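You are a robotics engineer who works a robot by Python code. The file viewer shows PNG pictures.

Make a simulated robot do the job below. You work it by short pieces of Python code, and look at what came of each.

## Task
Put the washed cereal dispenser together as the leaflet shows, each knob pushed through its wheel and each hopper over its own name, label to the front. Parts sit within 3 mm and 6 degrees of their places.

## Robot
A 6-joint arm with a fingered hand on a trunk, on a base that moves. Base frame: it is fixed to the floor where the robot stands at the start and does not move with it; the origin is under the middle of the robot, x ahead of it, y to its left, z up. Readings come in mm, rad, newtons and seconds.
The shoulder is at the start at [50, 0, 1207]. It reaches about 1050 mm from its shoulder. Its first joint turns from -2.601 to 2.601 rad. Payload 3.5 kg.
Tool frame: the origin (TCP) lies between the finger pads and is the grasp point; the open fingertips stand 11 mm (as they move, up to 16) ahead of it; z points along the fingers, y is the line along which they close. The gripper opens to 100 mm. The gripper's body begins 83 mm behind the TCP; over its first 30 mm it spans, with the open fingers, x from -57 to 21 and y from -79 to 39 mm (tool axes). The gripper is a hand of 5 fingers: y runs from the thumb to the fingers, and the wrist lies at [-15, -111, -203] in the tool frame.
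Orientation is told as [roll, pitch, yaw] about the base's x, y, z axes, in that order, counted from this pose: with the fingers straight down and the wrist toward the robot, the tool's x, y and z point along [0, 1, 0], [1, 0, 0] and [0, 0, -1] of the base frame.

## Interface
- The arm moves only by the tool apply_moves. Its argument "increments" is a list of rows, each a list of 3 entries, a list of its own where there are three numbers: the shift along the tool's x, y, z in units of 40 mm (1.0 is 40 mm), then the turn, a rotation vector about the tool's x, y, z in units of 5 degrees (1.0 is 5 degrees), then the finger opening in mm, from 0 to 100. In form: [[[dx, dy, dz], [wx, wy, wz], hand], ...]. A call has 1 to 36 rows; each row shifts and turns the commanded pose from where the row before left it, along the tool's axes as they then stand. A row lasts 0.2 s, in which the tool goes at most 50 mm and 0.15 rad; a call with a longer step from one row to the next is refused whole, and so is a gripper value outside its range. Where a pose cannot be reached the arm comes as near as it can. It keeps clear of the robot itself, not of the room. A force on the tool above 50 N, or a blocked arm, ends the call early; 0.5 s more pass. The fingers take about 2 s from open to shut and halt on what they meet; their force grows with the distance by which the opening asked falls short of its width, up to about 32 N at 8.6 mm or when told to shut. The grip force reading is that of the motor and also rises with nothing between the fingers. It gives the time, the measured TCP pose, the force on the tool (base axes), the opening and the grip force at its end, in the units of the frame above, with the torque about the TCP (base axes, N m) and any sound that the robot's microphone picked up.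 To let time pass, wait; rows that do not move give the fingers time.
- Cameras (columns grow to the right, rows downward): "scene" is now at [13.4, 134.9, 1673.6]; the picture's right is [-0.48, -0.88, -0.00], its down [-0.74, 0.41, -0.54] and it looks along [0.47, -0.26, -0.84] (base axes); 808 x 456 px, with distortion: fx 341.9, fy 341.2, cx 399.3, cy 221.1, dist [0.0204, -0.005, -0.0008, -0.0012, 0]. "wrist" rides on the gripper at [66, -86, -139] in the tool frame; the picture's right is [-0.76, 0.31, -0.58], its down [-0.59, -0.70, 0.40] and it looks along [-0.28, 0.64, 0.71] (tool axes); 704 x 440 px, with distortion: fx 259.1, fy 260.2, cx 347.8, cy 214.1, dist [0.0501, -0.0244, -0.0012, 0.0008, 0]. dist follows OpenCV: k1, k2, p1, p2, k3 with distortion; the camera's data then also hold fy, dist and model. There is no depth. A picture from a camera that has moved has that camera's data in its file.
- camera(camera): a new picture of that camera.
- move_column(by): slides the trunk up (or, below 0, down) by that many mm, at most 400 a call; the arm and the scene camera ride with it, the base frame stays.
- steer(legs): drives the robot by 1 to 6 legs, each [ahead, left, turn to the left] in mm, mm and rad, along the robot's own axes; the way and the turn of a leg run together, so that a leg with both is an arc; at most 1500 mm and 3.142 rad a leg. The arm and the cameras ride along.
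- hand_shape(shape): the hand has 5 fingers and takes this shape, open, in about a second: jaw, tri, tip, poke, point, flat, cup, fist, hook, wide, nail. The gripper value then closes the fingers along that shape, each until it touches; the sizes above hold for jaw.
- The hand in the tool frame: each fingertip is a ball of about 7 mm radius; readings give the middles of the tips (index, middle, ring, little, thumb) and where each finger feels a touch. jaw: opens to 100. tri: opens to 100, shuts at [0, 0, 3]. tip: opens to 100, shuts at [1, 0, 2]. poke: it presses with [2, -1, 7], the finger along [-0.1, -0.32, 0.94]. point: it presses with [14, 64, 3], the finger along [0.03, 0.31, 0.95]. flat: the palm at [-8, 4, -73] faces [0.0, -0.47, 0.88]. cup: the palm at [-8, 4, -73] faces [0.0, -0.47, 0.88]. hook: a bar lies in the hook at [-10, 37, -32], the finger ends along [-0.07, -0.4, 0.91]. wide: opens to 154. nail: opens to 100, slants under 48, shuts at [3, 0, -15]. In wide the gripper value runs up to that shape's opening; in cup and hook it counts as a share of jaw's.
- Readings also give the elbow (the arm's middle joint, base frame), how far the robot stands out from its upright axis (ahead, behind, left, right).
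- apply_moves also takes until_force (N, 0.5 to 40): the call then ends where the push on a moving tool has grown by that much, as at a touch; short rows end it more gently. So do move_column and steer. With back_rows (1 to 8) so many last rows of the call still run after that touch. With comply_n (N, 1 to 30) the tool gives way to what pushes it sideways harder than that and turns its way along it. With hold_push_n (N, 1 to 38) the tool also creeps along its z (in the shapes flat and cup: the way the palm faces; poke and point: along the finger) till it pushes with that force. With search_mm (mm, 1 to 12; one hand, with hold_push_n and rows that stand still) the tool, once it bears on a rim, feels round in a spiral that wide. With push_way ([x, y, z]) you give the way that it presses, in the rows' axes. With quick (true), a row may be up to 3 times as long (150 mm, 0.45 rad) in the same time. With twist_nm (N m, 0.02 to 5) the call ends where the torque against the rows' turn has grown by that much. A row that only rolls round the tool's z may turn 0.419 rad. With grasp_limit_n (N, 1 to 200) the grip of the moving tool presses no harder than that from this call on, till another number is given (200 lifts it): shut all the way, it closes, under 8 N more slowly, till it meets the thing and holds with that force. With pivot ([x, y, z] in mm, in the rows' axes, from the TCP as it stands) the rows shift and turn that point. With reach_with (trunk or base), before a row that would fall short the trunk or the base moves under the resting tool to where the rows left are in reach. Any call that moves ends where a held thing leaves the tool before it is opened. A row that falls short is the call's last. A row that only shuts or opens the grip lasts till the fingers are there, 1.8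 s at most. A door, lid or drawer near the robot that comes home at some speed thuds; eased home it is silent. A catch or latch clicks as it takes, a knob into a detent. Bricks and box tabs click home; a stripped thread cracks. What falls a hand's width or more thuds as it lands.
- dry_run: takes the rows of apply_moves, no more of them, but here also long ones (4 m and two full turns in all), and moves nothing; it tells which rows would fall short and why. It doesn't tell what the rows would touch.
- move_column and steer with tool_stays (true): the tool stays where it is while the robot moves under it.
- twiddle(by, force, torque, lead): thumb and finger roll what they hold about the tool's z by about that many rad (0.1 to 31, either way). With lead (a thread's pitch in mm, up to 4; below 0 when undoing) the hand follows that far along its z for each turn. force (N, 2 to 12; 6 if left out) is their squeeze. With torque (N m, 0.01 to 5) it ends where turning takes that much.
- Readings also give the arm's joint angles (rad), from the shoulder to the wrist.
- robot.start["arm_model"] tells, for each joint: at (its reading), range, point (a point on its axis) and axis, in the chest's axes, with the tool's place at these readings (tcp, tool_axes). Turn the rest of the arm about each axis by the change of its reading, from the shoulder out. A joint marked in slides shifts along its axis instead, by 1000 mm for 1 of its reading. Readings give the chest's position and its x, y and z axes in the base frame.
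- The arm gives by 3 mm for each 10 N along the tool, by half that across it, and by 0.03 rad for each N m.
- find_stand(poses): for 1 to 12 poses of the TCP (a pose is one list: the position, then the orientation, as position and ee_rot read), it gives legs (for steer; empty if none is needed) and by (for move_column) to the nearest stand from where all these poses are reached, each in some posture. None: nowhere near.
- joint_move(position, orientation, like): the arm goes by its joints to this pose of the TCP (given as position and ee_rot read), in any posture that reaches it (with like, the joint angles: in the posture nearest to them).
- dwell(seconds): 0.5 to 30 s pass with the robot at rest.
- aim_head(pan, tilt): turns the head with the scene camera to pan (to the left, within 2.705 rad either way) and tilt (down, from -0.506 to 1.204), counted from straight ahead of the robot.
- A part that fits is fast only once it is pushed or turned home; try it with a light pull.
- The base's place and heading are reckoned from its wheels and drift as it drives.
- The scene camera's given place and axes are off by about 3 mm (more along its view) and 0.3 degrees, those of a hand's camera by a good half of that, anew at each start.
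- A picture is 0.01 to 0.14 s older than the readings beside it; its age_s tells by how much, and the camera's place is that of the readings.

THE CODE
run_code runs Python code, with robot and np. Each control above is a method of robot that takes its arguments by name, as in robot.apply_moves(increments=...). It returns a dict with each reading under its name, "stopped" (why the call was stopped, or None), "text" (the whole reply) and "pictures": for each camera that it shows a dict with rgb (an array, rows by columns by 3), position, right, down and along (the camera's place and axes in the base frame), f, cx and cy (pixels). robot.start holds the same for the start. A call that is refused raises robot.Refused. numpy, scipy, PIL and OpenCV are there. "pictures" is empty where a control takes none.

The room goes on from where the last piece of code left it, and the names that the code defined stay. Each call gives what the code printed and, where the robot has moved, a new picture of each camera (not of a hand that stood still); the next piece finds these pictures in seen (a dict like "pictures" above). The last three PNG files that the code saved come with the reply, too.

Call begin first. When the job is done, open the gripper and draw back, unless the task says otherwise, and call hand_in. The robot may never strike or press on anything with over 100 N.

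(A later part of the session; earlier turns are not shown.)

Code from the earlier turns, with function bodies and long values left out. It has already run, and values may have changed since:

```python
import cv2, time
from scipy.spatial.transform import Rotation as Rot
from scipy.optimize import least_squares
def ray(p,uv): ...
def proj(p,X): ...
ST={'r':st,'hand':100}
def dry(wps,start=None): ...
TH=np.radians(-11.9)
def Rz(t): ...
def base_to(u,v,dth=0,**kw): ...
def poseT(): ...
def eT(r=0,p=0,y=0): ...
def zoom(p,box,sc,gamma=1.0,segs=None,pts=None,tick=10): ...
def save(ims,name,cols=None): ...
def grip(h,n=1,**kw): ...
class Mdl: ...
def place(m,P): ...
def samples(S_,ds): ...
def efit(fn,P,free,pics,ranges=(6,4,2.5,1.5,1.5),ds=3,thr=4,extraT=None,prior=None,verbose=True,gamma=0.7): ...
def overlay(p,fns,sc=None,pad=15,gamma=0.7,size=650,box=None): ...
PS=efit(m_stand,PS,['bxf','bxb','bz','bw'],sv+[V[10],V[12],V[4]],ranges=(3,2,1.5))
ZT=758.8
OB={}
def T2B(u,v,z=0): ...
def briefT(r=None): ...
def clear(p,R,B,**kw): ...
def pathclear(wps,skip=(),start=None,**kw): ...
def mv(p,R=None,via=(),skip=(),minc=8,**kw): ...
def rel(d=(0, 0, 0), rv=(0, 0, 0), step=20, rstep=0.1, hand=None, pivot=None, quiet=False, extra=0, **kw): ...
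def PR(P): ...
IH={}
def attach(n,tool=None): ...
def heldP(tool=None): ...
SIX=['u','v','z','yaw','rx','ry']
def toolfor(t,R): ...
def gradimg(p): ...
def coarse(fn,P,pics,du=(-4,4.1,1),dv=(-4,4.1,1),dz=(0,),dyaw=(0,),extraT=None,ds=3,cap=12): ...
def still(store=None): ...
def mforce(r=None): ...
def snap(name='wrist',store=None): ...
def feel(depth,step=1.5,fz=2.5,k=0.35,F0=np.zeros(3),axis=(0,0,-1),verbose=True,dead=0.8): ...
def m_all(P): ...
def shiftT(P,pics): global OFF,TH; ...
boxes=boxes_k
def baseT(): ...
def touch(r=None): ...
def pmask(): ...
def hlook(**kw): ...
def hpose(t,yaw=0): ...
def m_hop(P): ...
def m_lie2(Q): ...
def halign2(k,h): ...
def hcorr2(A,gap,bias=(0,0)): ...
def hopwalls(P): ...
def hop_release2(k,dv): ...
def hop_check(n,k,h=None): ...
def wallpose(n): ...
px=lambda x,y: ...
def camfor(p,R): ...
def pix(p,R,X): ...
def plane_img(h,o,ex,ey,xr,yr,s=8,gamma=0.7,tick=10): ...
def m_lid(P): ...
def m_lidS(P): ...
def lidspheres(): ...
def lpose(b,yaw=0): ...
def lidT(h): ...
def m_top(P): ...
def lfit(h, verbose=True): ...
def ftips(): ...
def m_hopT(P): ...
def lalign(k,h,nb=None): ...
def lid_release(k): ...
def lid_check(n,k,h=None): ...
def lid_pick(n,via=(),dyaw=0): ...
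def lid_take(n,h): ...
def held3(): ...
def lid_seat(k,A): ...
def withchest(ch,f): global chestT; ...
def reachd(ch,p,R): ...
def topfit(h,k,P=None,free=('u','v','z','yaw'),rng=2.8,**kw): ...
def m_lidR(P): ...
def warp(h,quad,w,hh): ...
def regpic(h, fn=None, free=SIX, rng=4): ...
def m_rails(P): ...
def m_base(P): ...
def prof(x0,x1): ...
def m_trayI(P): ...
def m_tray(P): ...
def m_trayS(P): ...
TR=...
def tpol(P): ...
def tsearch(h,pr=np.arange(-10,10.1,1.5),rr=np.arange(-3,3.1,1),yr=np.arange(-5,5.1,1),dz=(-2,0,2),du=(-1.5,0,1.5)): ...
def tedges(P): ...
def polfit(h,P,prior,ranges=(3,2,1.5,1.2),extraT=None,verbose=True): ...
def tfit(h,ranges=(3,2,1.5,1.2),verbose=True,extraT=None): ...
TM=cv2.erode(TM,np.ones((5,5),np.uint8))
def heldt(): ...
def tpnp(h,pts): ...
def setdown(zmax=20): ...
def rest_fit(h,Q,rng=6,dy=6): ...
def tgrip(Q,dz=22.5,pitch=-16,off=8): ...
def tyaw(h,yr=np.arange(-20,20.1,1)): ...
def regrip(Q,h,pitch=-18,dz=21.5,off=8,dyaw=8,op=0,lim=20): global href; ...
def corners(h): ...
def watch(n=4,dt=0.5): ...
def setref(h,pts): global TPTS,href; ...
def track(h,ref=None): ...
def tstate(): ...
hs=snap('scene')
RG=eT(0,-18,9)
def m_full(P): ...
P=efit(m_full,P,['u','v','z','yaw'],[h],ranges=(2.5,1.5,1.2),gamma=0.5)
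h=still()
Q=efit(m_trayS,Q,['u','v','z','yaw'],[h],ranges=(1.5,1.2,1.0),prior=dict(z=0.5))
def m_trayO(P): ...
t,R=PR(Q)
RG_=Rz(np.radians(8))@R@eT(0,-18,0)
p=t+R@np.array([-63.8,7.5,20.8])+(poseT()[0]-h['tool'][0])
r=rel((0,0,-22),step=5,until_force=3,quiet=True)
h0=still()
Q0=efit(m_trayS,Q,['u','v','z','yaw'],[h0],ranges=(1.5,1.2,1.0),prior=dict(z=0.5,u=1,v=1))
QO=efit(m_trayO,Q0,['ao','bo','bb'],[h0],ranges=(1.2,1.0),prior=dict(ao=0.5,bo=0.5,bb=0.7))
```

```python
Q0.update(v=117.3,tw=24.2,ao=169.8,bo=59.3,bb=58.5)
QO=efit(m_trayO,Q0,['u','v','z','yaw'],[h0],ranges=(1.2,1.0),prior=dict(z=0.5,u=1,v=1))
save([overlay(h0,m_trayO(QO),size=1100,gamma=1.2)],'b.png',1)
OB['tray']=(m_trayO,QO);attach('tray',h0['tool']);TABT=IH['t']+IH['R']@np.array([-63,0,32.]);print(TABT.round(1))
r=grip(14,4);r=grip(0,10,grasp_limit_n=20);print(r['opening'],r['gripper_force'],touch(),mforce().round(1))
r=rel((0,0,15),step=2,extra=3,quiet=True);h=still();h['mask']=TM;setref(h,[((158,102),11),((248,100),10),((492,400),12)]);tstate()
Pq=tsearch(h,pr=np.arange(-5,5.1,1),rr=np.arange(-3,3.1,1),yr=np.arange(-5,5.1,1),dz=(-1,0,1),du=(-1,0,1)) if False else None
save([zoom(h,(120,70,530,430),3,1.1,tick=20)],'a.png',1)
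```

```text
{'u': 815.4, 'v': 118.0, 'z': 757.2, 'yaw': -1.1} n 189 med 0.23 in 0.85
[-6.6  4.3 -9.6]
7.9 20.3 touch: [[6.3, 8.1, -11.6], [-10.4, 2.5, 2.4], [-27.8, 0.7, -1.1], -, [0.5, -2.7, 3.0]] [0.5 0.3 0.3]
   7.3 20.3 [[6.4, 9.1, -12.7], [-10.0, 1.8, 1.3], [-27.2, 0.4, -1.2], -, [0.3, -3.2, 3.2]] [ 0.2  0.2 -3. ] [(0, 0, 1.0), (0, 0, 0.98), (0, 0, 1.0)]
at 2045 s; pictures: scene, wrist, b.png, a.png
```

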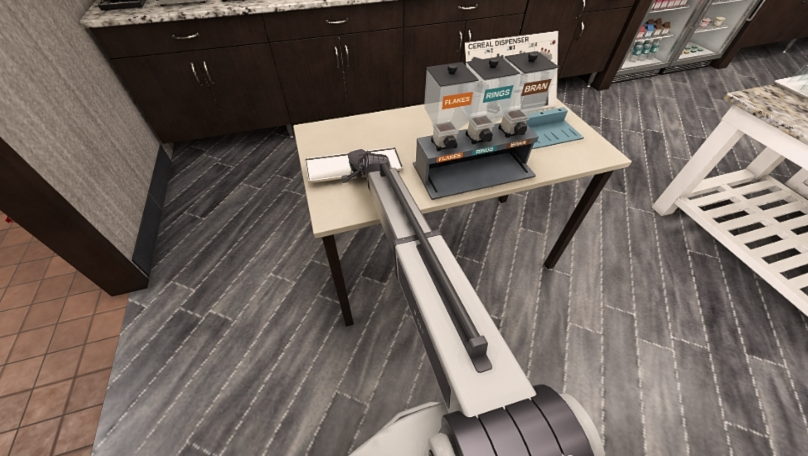

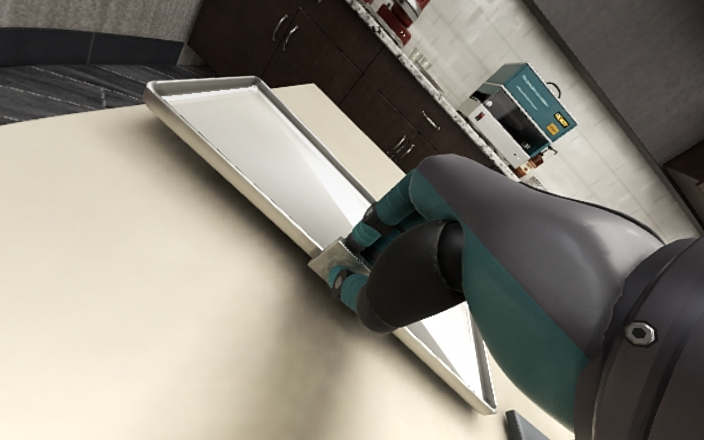

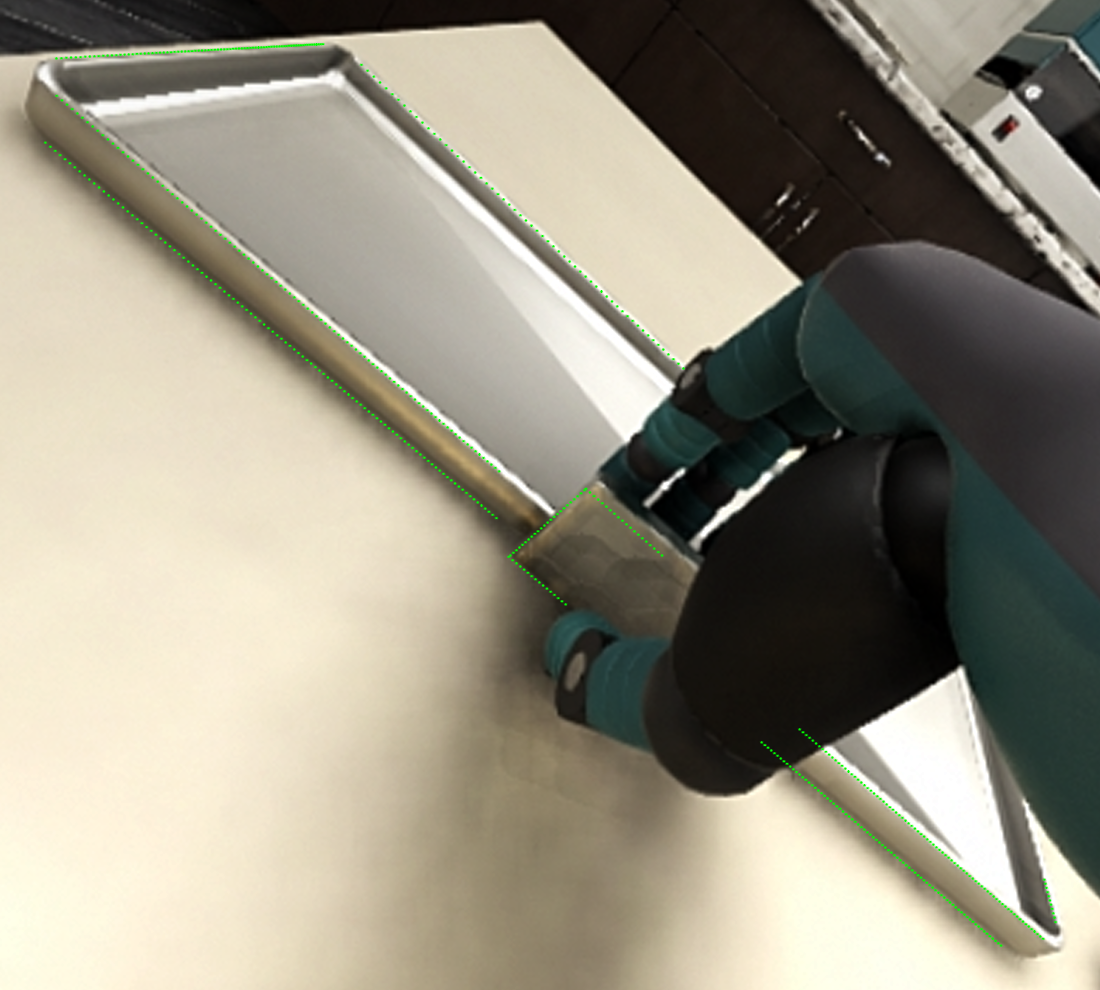

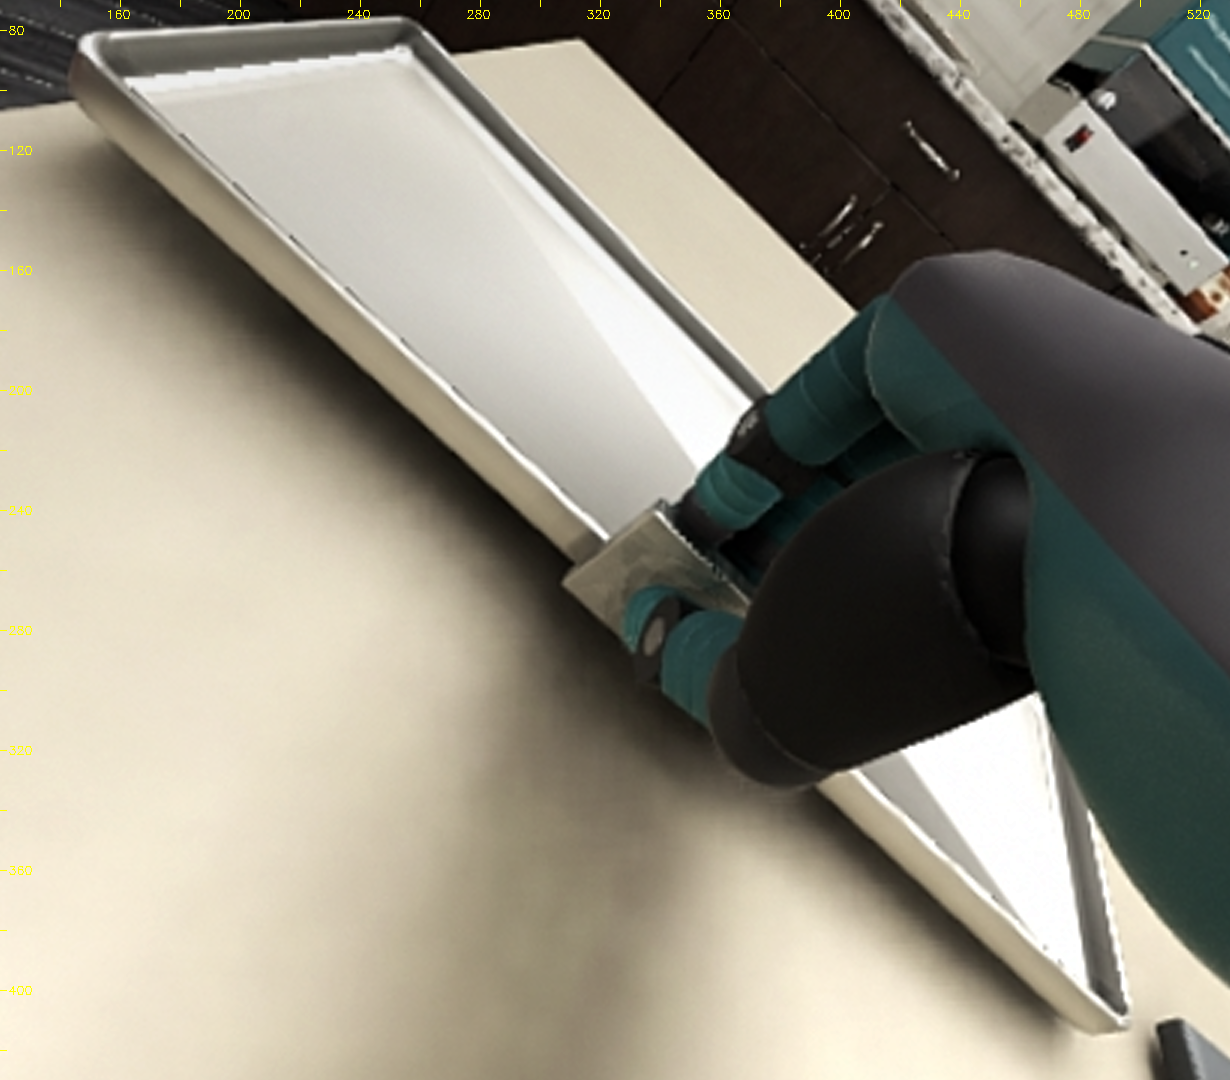

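```python
TS0,TT0=m_trayO(dict(QO,u=0,v=0,z=0,yaw=0,rx=0,ry=0));TC=np.array([-63,0,32.])
def ofit(h,search=3.0,verbose=True,extraT=None):
    h['mask']=TM;tp,tR=h['tool'];P=heldP(h['tool']);R=PR(P)[1];c0=tp+tR@(IH['t']+IH['R']@TC)
    if search:
        si,tt=samples(TS0,5);X0=TS0[si,0]+(TS0[si,1]-TS0[si,0])*tt[:,None]-TC;D0=TS0[si,1]-TS0[si,0];D0/=np.linalg.norm(D0,axis=1,keepdims=True)
        gx,gy=gradimg(h);gx=cv2.GaussianBlur(gx,(0,0),0.9);gy=cv2.GaussianBlur(gy,(0,0),0.9);best=(-1,)
        X=X0@R.T+c0;uv=proj(h,X);tg=proj(h,X+D0@R.T*0.5)-uv;tg/=np.linalg.norm(tg,axis=1,keepdims=True);gr=np.arange(-search,search+.01,0.5)
        for a_ in gr:
          for b_ in gr*1.5:
            for c_ in gr:
                Rn=Rot.from_rotvec(np.radians([a_,b_,c_])).as_matrix()@R;uv=proj(h,X0@Rn.T+c0);ij=np.clip(uv.round().astype(int),0,[703,439])
                g=np.linalg.norm(-gx[ij[:,1],ij[:,0]]*tg[:,1:2]+gy[ij[:,1],ij[:,0]]*tg[:,0:1],axis=1);sc=(np.sqrt(np.minimum(g,30))*(TM[ij[:,1],ij[:,0]]>0)).sum()
                if sc>best[0]: best=(sc,Rn)
        R=best[1]
    def pr(Q): Rn=Rot.from_rotvec(np.radians([Q['a'],Q['b'],Q['c']])).as_matrix()@R;return c0+np.array([Q['x'],Q['y'],Q['zz']])-Rn@TC,Rn
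    def fn(Q): t,Rn=pr(Q);return TS0@Rn.T+t,TT0@Rn.T+t
    Q=efit(fn,dict(x=0,y=0,zz=0,a=0,b=0,c=0),['x','y','zz','a','b','c'],[h],ranges=(1.5,1.2,1.0),prior=dict(x=0.25,y=0.25,zz=0.25),verbose=False,extraT=extraT)
    t,Rn=pr(Q);IH.update(t=tR.T@(t-tp),R=tR.T@Rn);P=heldP(h['tool'])
    if verbose: print('tray',{k:round(float(P[k]),1) for k in SIX},'tab in tool',(IH['t']+IH['R']@TC).round(1))
    return P
Pq=ofit(h,search=4);Pq=ofit(h,search=0);save([overlay(h,m_trayO(Pq),size=1100,gamma=1.1)],'a.png',1)
```

```text
tray {'u': 816.2, 'v': 119.1, 'z': 770.5, 'yaw': -2.0, 'rx': 2.5, 'ry': 0.7} tab in tool [-6.7  4.5 -8.6]
tray {'u': 816.3, 'v': 119.1, 'z': 770.5, 'yaw': -1.9, 'rx': 2.5, 'ry': 0.7} tab in tool [-6.8  4.5 -8.5]
at 2045 s; pictures: a.png
```

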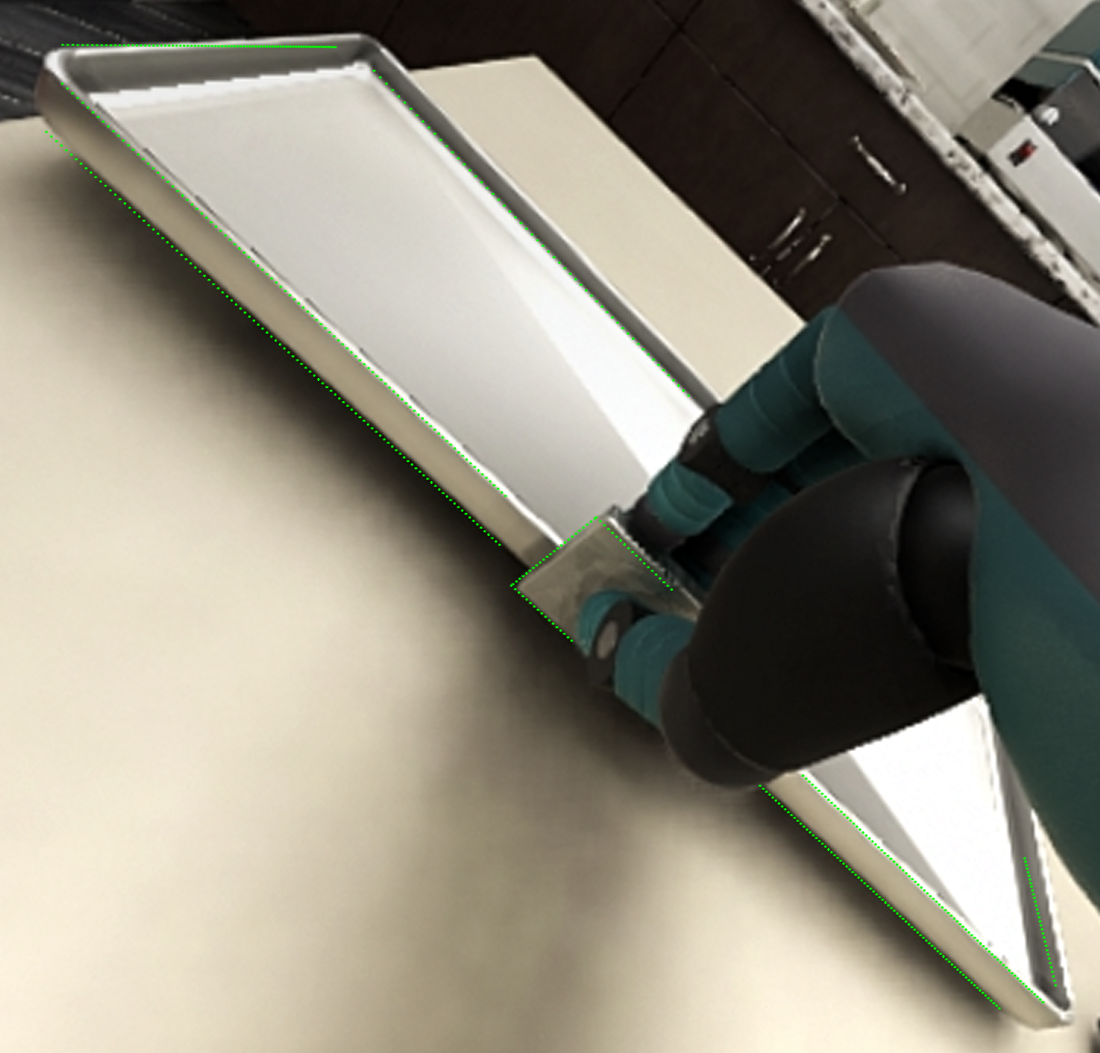

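```python
def m_trayO2(P):
    S,T_=m_trayO(P);m=Mdl();m.S+=[((56.8,-155,P['zf']),(56.8,155,P['zf'])),((-40,167.2,P['zl']),(50,167.2,P['zl'])),((-50,-167.2,P['zl']),(50,-167.2,P['zl']))];m.cap(m.rect(-1,1,-1,1,0))
    return np.vstack([S,place(m,P)[0]]),T_
QO.update(zf=4,zl=4)
QO=efit(m_trayO2,QO,['zf','zl'],[h0],ranges=(3,2,1.2))
save([overlay(h0,m_trayO2(QO),size=1000,gamma=1.2)],'b.png',1)
TS0,TT0=m_trayO2(dict(QO,u=0,v=0,z=0,yaw=0,rx=0,ry=0))
Pq=ofit(h,search=4);Pq=ofit(h,search=0);save([overlay(h,m_trayO2(dict(Pq,zf=QO['zf'],zl=QO['zl'])),size=1100,gamma=1.1)],'a.png',1)
```

```text
{'zf': 6.6, 'zl': 2.4} n 242 med 0.21 in 0.88
tray {'u': 817.0, 'v': 118.2, 'z': 774.5, 'yaw': -2.6, 'rx': 2.1, 'ry': -3.0} tab in tool [-6.4  3.3 -8.9]
tray {'u': 817.0, 'v': 118.2, 'z': 774.5, 'yaw': -2.6, 'rx': 2.1, 'ry': -3.0} tab in tool [-6.4  3.3 -8.9]
at 2045 s; pictures: b.png, a.png
```

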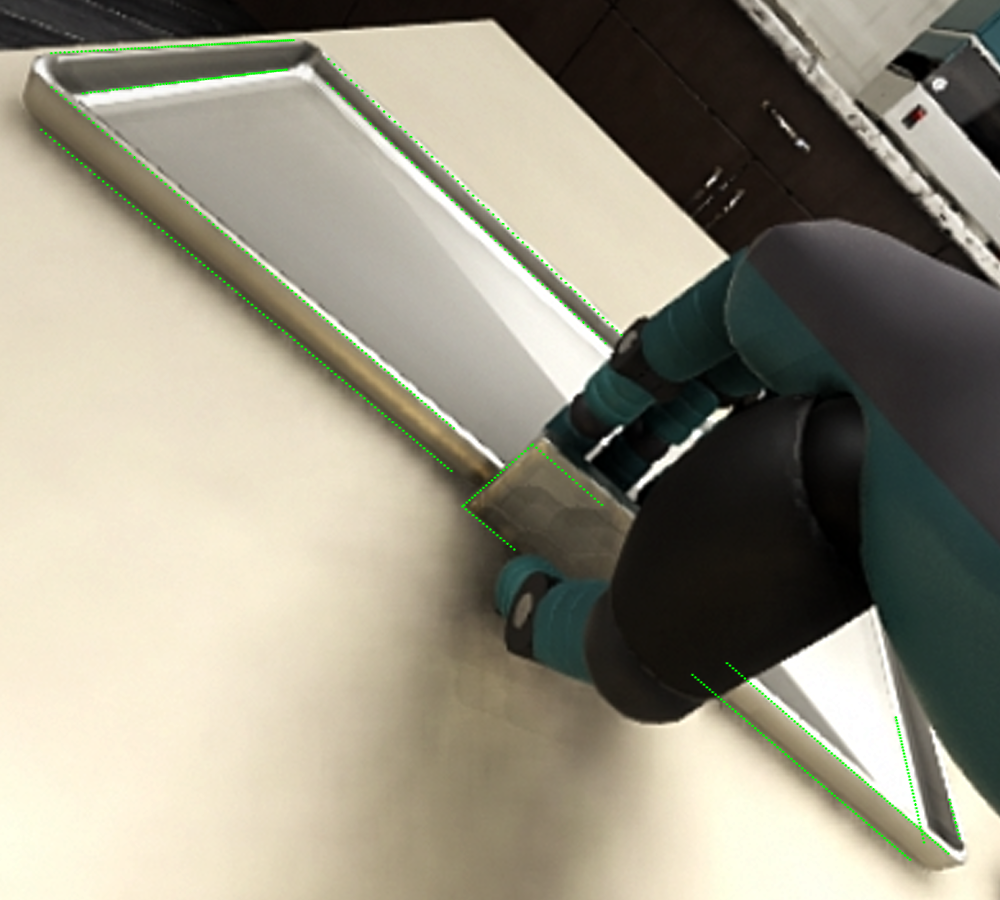

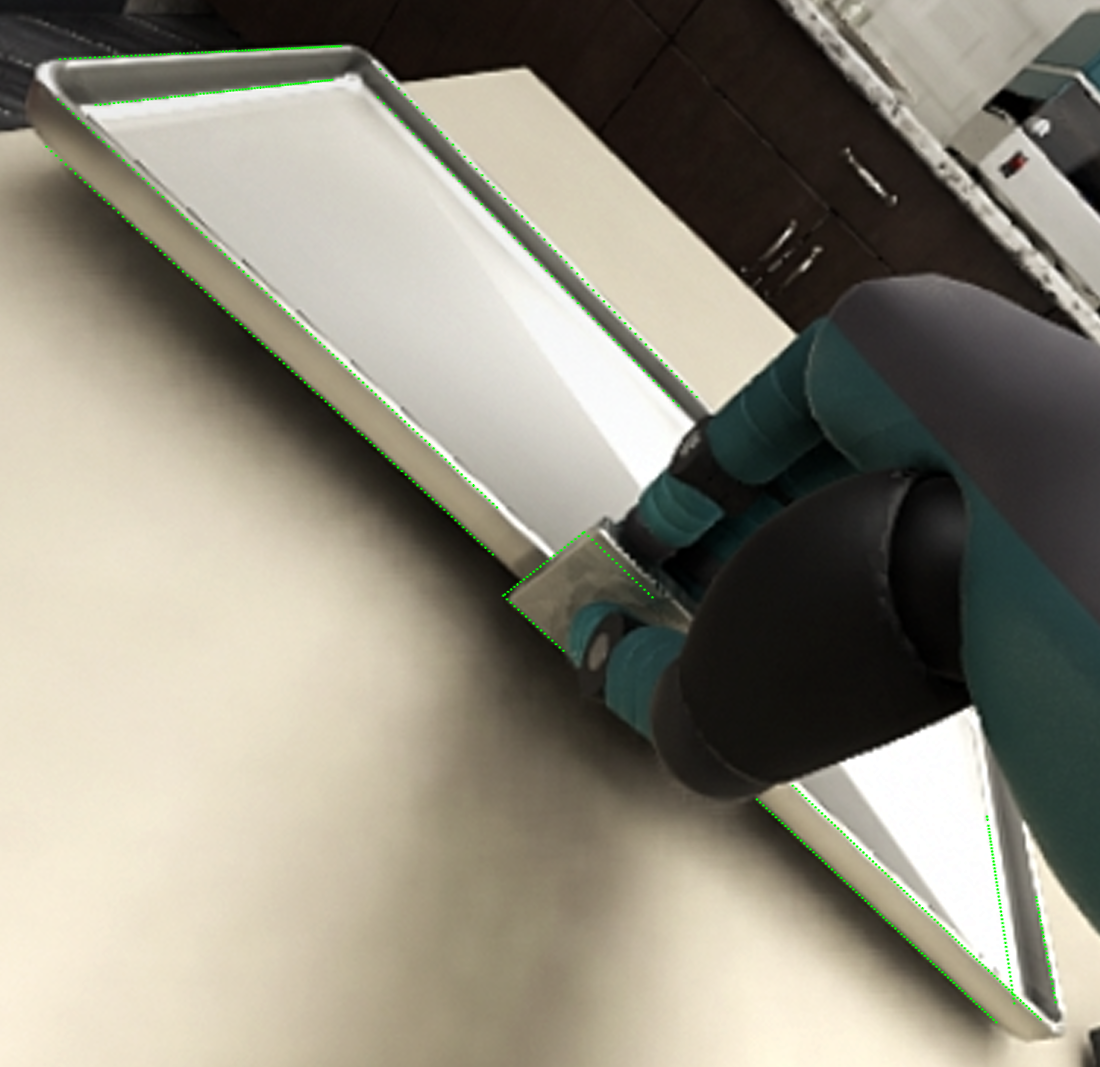

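```python
IH['P'].update(zf=QO['zf'],zl=QO['zl']);IH['f']=m_trayO2
def trayspheres():
    L=[(x,y) for x in (-54,54) for y in np.linspace(-164,164,14)]+[(x,y) for y in (-164,164) for x in (-27,0,27)]
    return [(tuple(IH['t']+IH['R']@np.array([x,y,6.5])),6.5) for x,y in L]
def tpose(tabu,v,z,ry=-1.0,yaw=0):
    R=Rz(np.radians(yaw))@Rot.from_rotvec([0,np.radians(ry),0]).as_matrix();return toolfor(np.array([tabu,v,z])+R@np.array([63,0,0]),R)
def heldt():
    r=ST['r'];t=touch(r)
    if t.count('[')-1<3 or r['gripper_force']<15 or r['stopped']: briefT();raise RuntimeError('hold? %s'%t)
ST['held']=trayspheres()
mv(*tpose(735,118,798,-1.5),step=6,rstep=0.015,quiet=True,minc=3);heldt();h=still();Pq=ofit(h,search=2)
ST['held']=trayspheres();mv(*tpose(585,118,798,-1.5),step=8,rstep=0.015,quiet=True);heldt();h=still();Pq=ofit(h,search=2);print(touch())
ST['held']=trayspheres();print(pathclear([tpose(497,110,798,-1.5),tpose(497,-293.5,798,-1.5)],held=ST['held']))
save([overlay(h,m_trayO2(Pq),size=900,gamma=1.1)],'a.png',1)
```

```text
tray {'u': 800.8, 'v': 121.2, 'z': 798.1, 'yaw': 2.0, 'rx': -1.3, 'ry': -2.2} tab in tool [-6.7  4.5 -6. ]
tray {'u': 647.2, 'v': 117.5, 'z': 802.2, 'yaw': 0.5, 'rx': -0.8, 'ry': -2.6} tab in tool [-6.6  3.5 -6.8]
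touch: [[8.0, 8.0, -11.7], [-10.1, 1.6, 0.5], [-26.7, 1.1, -1.0], -, [0.2, -3.0, 2.7]]
(21.9, 'standside', [-185.0, 91.0, 37.0], [494.0, 69.0, 823.0])
at 2052 s; pictures: scene, wrist, a.png
```

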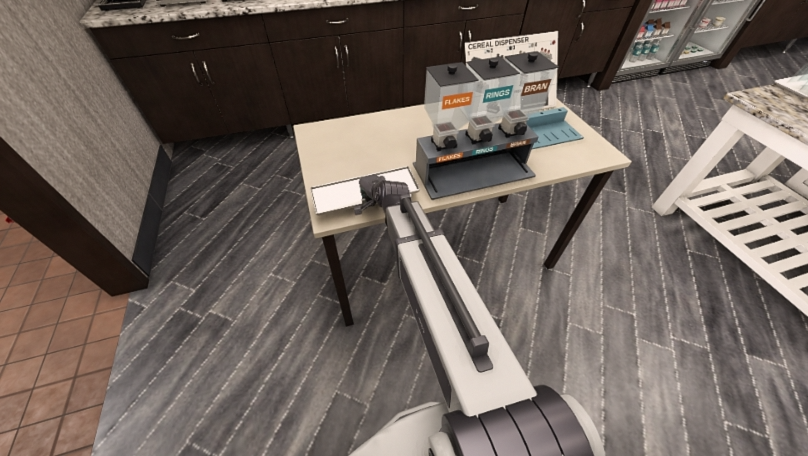

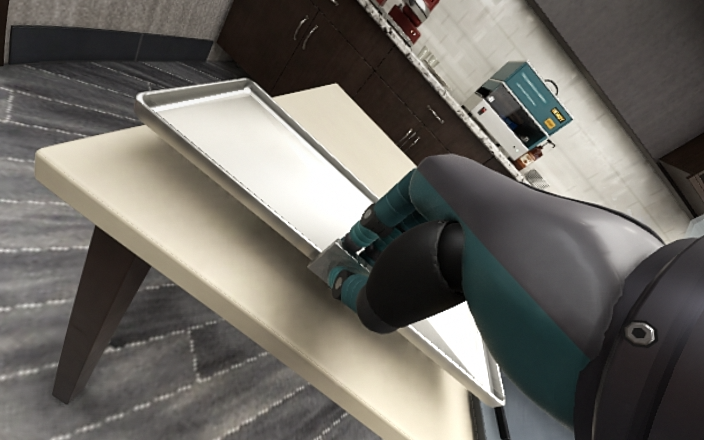

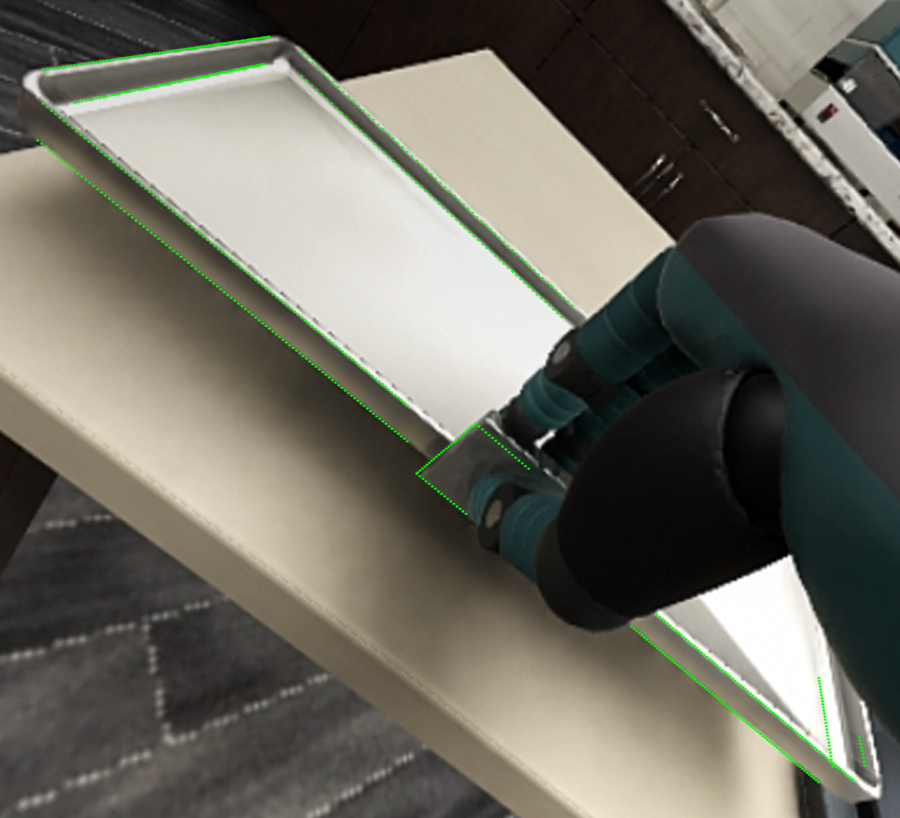

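```python
p1,R1=tpose(496,112,798,-1.5);p2=p1+np.array([0,-150,0]);p3=p1+np.array([0,-405.5,0])
mv(p2,R1,via=[(p1,R1)],step=8,rstep=0.015,quiet=True);heldt();h=snap();Pq=ofit(h,search=2);print(touch(),mforce().round(1))
if abs(Pq['yaw'])<4.5 and abs(Pq['rx'])<3.5:
    mv(p3,R1,step=8,rstep=0.015,quiet=True);heldt();h=still();Pq=ofit(h,search=2);print(touch(),mforce().round(1))
save([overlay(h,[m_trayO2(Pq),m_full(PS)],size=1300,gamma=0.7)],'a.png',1)
```

```text
tray {'u': 558.3, 'v': -39.1, 'z': 797.8, 'yaw': -1.0, 'rx': 0.4, 'ry': -1.5} tab in tool [-6.8  4.2 -5.6]
touch: [[7.0, 8.3, -11.1], [-9.4, 2.7, 0.7], [-25.6, -0.2, -2.6], -, [-0.2, -3.1, 3.4]] [-0.8  0.4 -3.3]
tray {'u': 561.5, 'v': -292.3, 'z': 796.1, 'yaw': -0.3, 'rx': 0.6, 'ry': -1.0} tab in tool [-6.8  4.4 -5.4]
touch: [[7.2, 8.0, -11.5], [-9.9, 2.7, 0.5], [-26.9, 1.0, -2.5], -, [-0.3, -2.4, 3.1]] [-0.1  0.3 -2.9]
at 2066 s; pictures: scene, wrist, a.png
```

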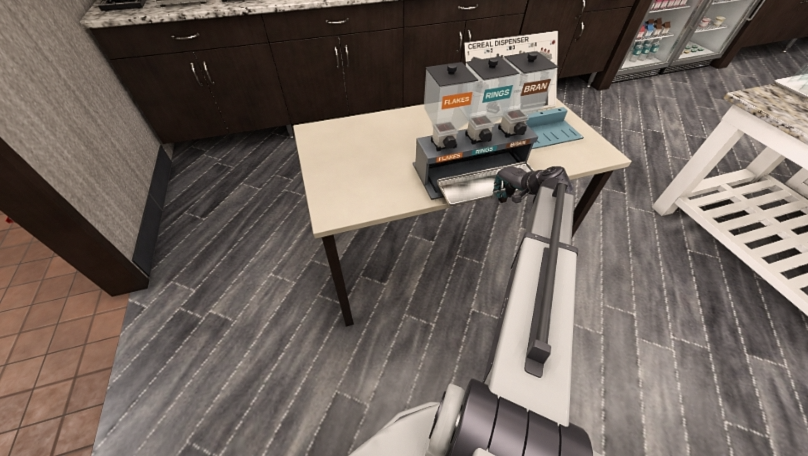

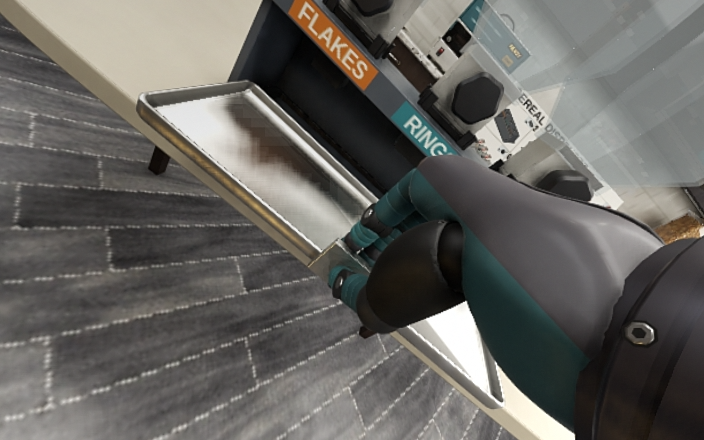

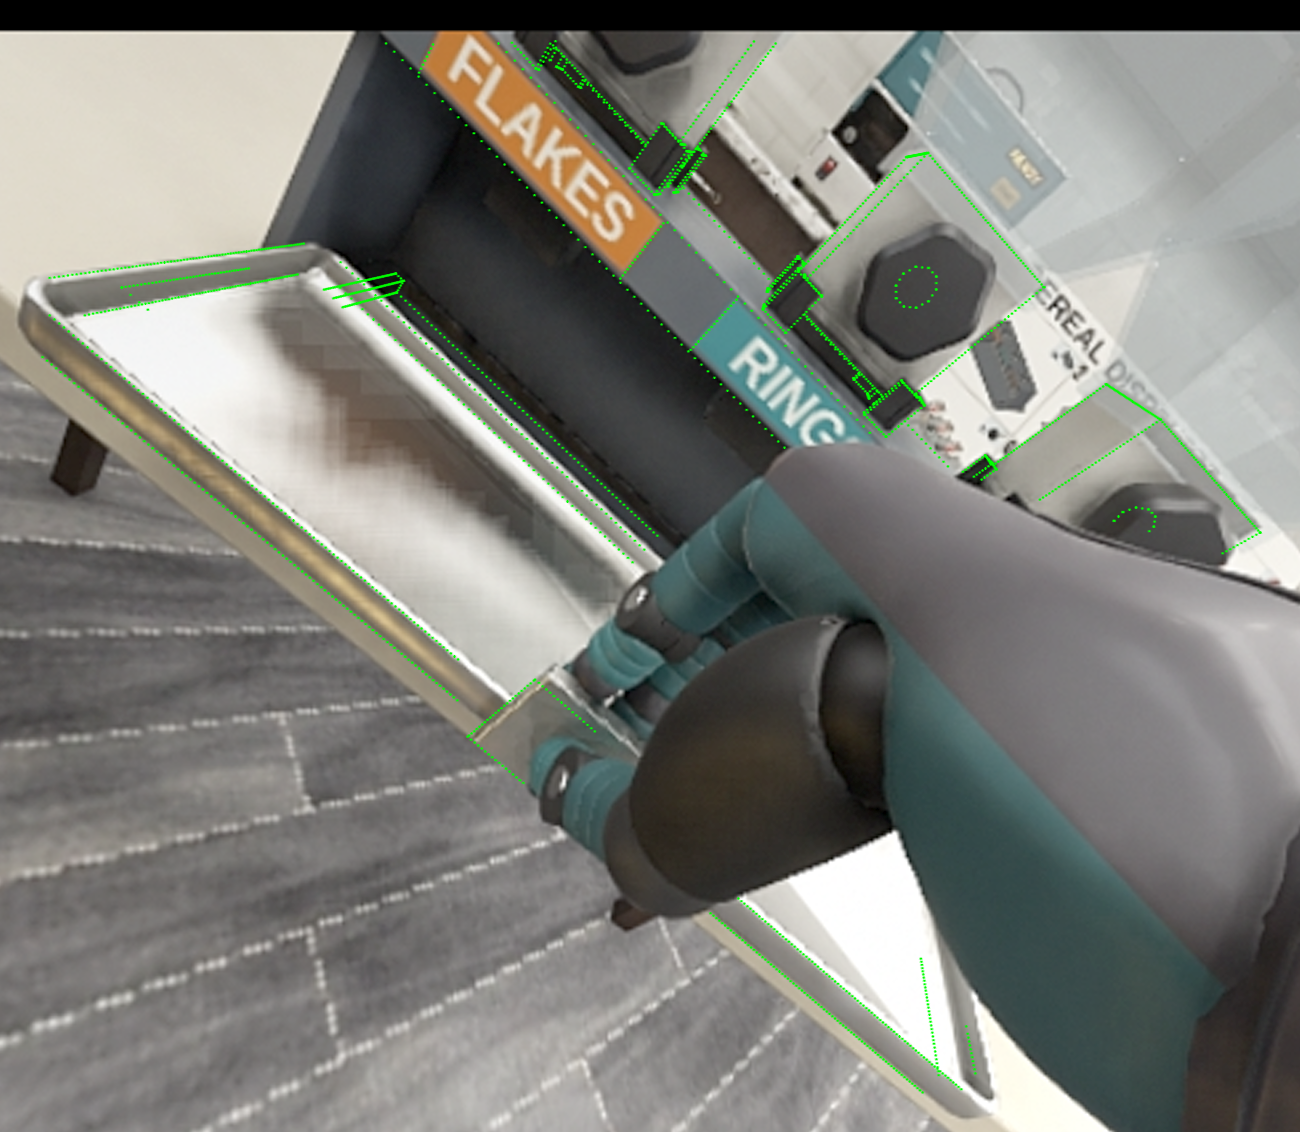

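```python
r=rel((60,0,0),step=5,until_force=3,extra=2,quiet=True);heldt();h=still();h['mask']=TM;print(touch(),mforce().round(1));briefT()
bx=[(125,72,175,122),(225,62,275,112),(468,368,518,418),(300,228,350,278)]
save([zoom(x,b,9,0.8,tick=10) for x in (h0,h) for b in bx],'a.png',4)
```

```text
touch: [[6.5, 8.6, -11.0], [-10.0, 3.3, 1.8], [-27.8, 1.5, -1.2], -, [0.0, -3.4, 3.2]] [ 0.1  0.2 -2.5]
T [ 554.7 -286.4  821.3] rpy [  1.  -14.6   7.2] F [-0.2 -0.3 -2.3] Tq [ 0.06  0.19 -0.01] op 3.9 gf 19.8 q [ 0.67  1.4   0.    0.23  0.83 -0.88 -1.17] 
    mean force: [0.18, 0.14, -2.5]
    touch: [[6.5, 8.6, -11.0], [-10.0, 3.3, 1.8], [-27.8, 1.5, -1.2], -, [0.0, -3.4, 3.2]]
at 2070 s; pictures: scene, wrist, a.png
```

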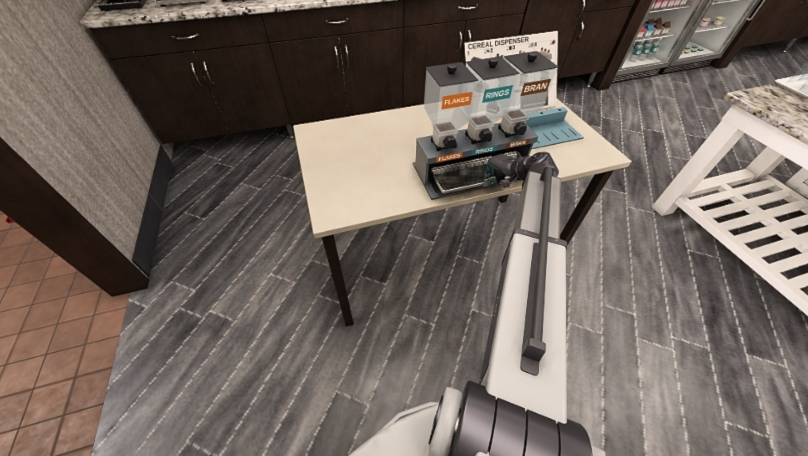

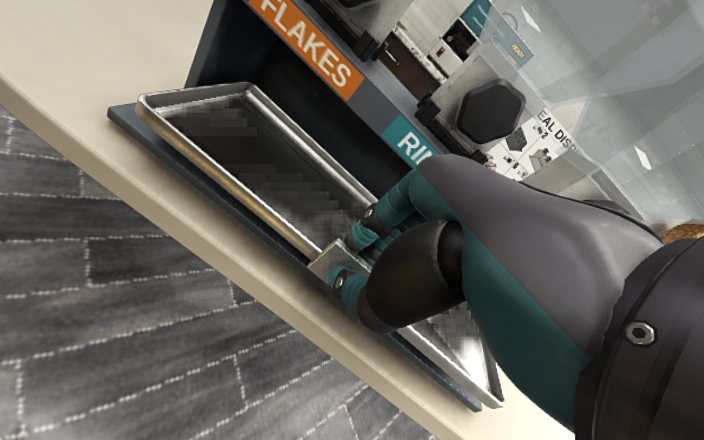

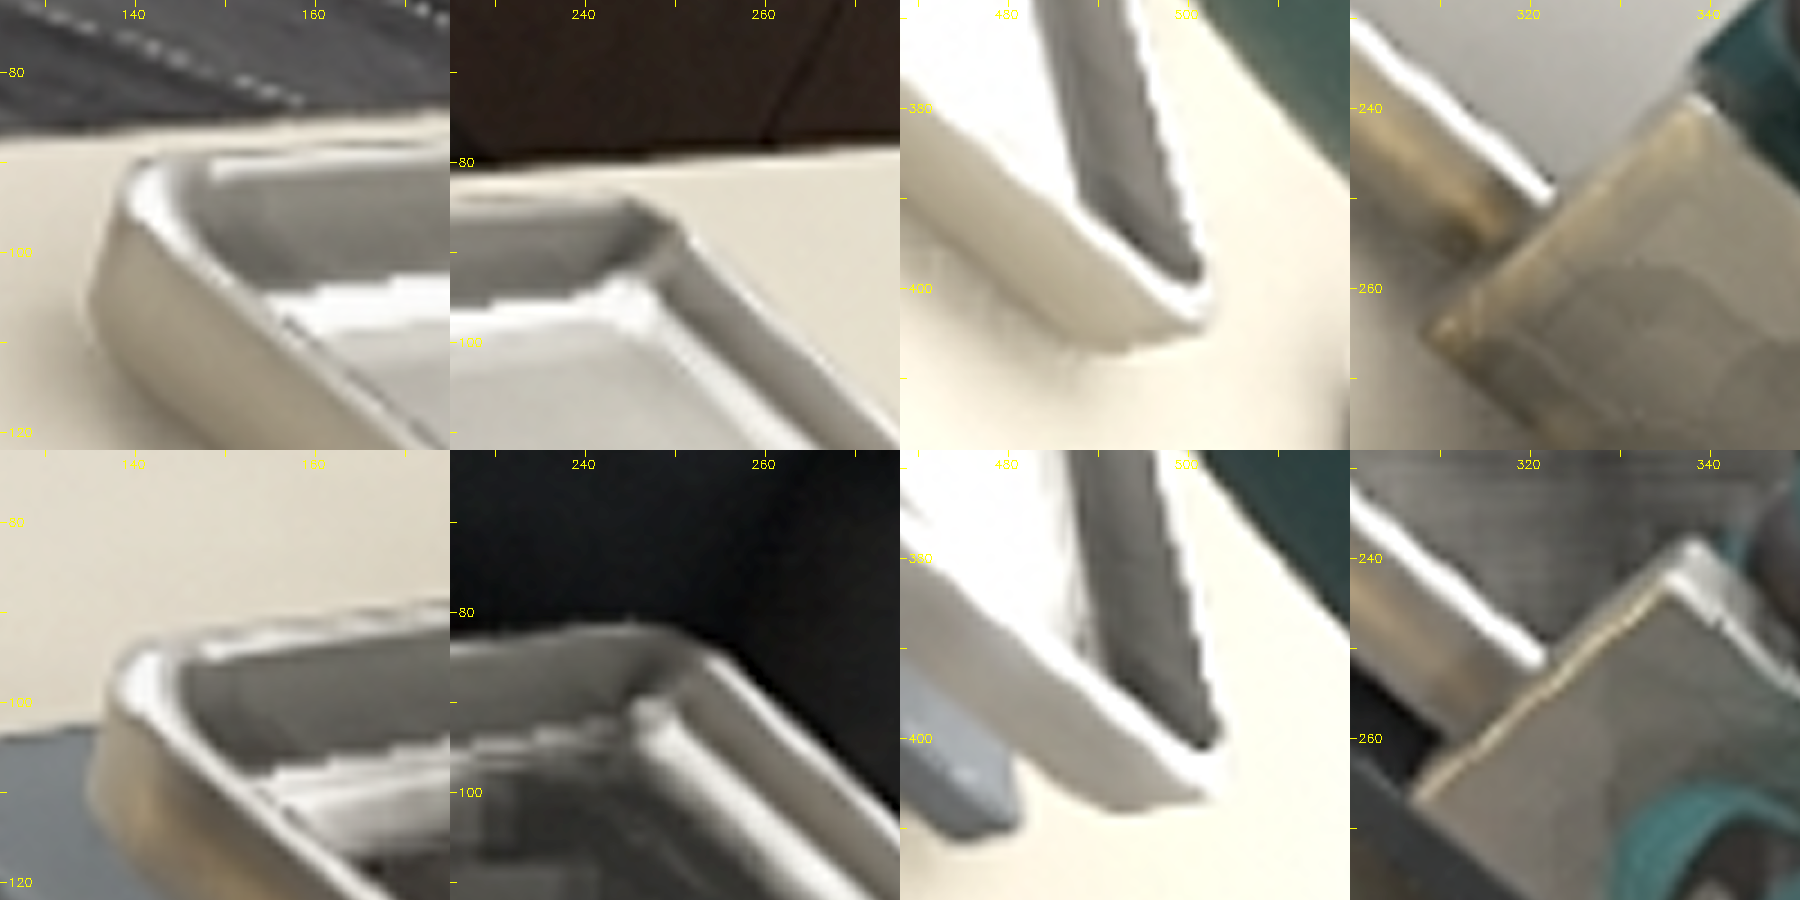

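```python
t0_,R0q=PR(QO)
def bp(uv,z=None,x=None):
    o,v=ray(h0,uv);o=R0q.T@(o-t0_);v=R0q.T@v;k=(z-o[2])/v[2] if z is not None else (x-o[0])/v[0];return o+k*v
MP=[bp((142,93.5),z=13),bp((245,93),z=4),bp((500.5,398.5),z=13),bp((307.7,265.3),x=-66),bp((338,239),x=-66)];print(np.round(MP,1))
def cpnp(h,uvs):
    tp,tR=h['tool'];t,R=PR(heldP(h['tool']));X0=np.array(MP)-TC;c0=tp+tR@np.array([-6.6,3.6,-8.5])
    f=lambda x:np.r_[(proj(h,X0@(Rot.from_rotvec(np.radians(x[3:])).as_matrix()@R).T+c0+x[:3])-np.array(uvs)).ravel(),x[:3]*0.4]
    sol=least_squares(f,np.zeros(6));x=sol.x;Rn=Rot.from_rotvec(np.radians(x[3:])).as_matrix()@R;tn=c0+x[:3]-Rn@TC;IH.update(t=tR.T@(tn-tp),R=tR.T@Rn);P=heldP(h['tool'])
    print(sol.fun.round(1));print('tray',{k:round(float(P[k]),1) for k in SIX},'tab in tool',(IH['t']+IH['R']@TC).round(1));return P
Pq=cpnp(h,[(141,97.7),(247.5,90.3),(502.3,400.7),(306.7,266.7),(336,241.5)])
def trayT(P):
    m=Mdl();m.box(-62,62,-172,172,0,14);return place(m,P)[1]
Pa=coarse(m_full,PS,[h],(-4,4.1,1),(-4,4.1,1),extraT=trayT(Pq));Pa=efit(m_full,Pa,['u','v','z','yaw'],[h],ranges=(2.5,1.5,1.2),gamma=0.5,extraT=trayT(Pq))
save([overlay(h,[m_trayO2(Pq),m_full(Pa)],size=1300,gamma=0.7)],'a.png',1)
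```

```text
[[ -55.8  166.5   13. ]
 [  61.2  167.     4. ]
 [ -53.2 -169.2   13. ]
 [ -66.    23.5    1.2]
 [ -66.    23.4   34.3]]
[ 0.2 -0.4 -0.   0.2  0.2 -0.4  0.   0.1 -0.4  0.4 -0.6  0.   0. ]
tray {'u': 618.7, 'v': -294.2, 'z': 798.4, 'yaw': -0.7, 'rx': -0.1, 'ry': 0.1} tab in tool [-6.4  2.3 -8.9]
{'u': 687.2, 'v': -294.3, 'z': 899.7, 'yaw': 0.1} n 384 med 0.45 in 0.63
at 2070 s; pictures: a.png
```

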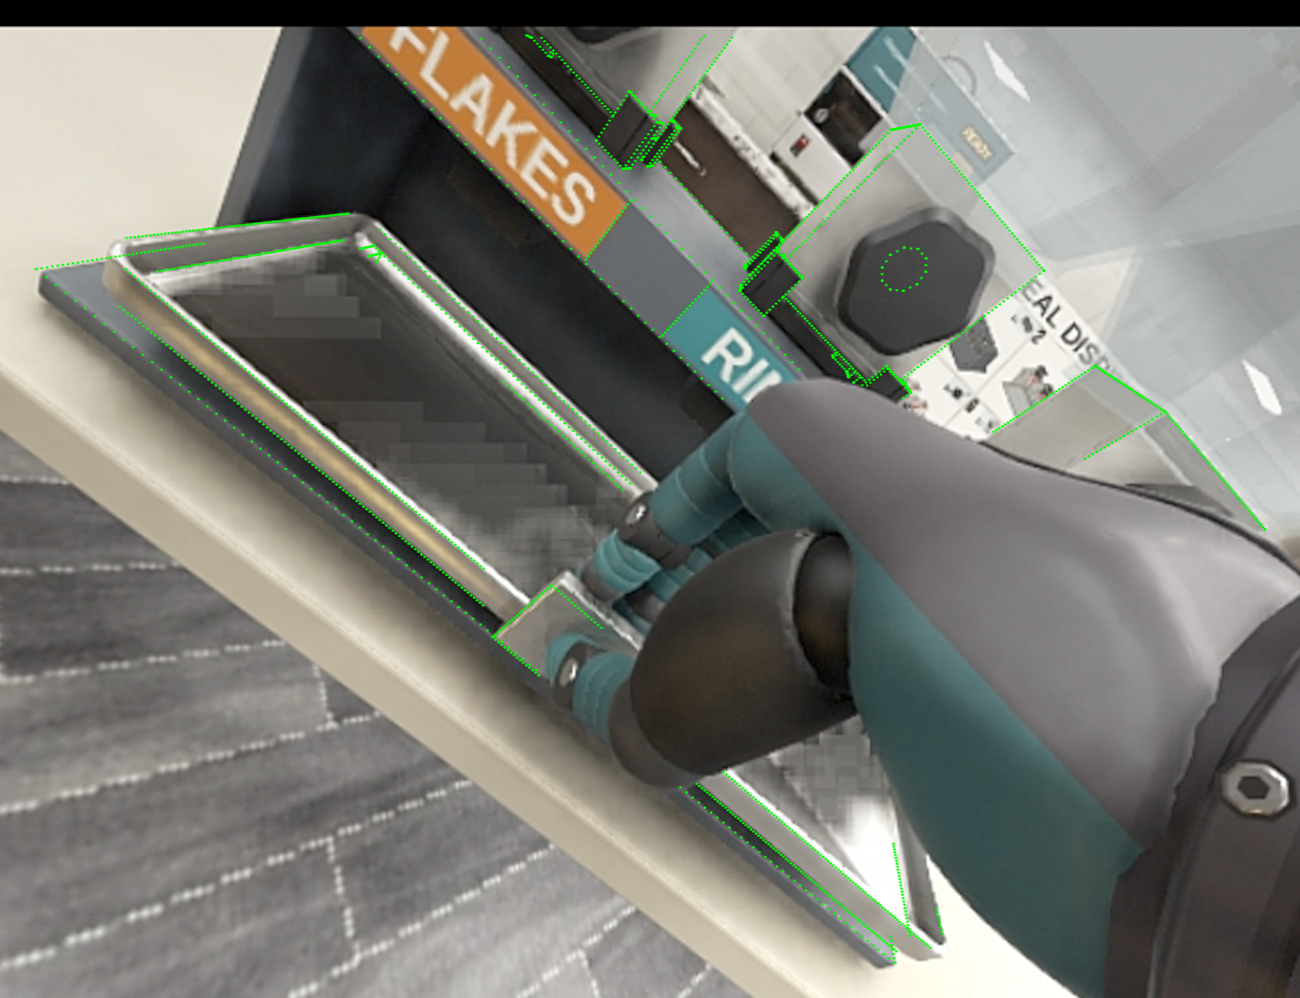

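```python
rel((0,0.3,-15),(0,0,0.8),step=4,extra=2,quiet=True,until_force=2);heldt();print(mforce().round(1))
print(feel(14,step=1.5,fz=1.2,F0=np.array([0,0,-2.9]),dead=0.9))
h=still();h['mask']=TM;print(touch())
save([zoom(x,b,9,0.8,tick=10) for x in (h,) for b in bx]+[zoom(h,(95,60,185,150),5,0.6,tick=10),zoom(h,(205,55,295,145),5,0.5,tick=10),zoom(h,(440,350,530,440),5,0.6,tick=10),zoom(h,(280,210,370,300),5,0.6,tick=10)],'a.png',4)
```

```text
[-0.2 -0.1 -3.1]
1.5 [ 552.1 -285.5  804.2] F [-0.  -0.1  0. ] Tq [-0.01  0.2   0.  ] op 3.8 
3.0 [ 553.5 -286.8  803.2] F [-0.3  0.1 -0.1] Tq [0.02 0.17 0.01] op 3.8 
4.5 [ 553.3 -287.2  802.2] F [-0.2  0.2  0. ] Tq [0.03 0.13 0.  ] op 4.0 
6.0 [ 553.8 -286.9  800.5] F [-0.3  0.1 -0. ] Tq [0.03 0.16 0.  ] op 4.0 
7.5 [ 552.5 -286.6  799.9] F [-0.1 -0.2 -0.1] Tq [0.06 0.15 0.02] op 4.0 
9.0 [ 553.3 -286.6  797.2] F [ 0.   0.1 -0.1] Tq [ 0.03  0.15 -0.03] op 4.0 
10.5 [ 554.6 -286.1  794.7] F [-0.1  0.2  0.4] Tq [0.04 0.19 0.01] op 4.0 
12.0 [ 554.2 -286.2  794.2] F [-0.1  0.5  1.5] Tq [0.02 0.12 0.01] op 4.0 
(12.0, False)
touch: [[6.9, 8.0, -11.7], [-10.0, 4.1, 1.0], [-27.4, 0.9, -1.5], -, [-0.1, -1.8, 2.3]]
at 2081 s; pictures: scene, wrist, a.png
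```

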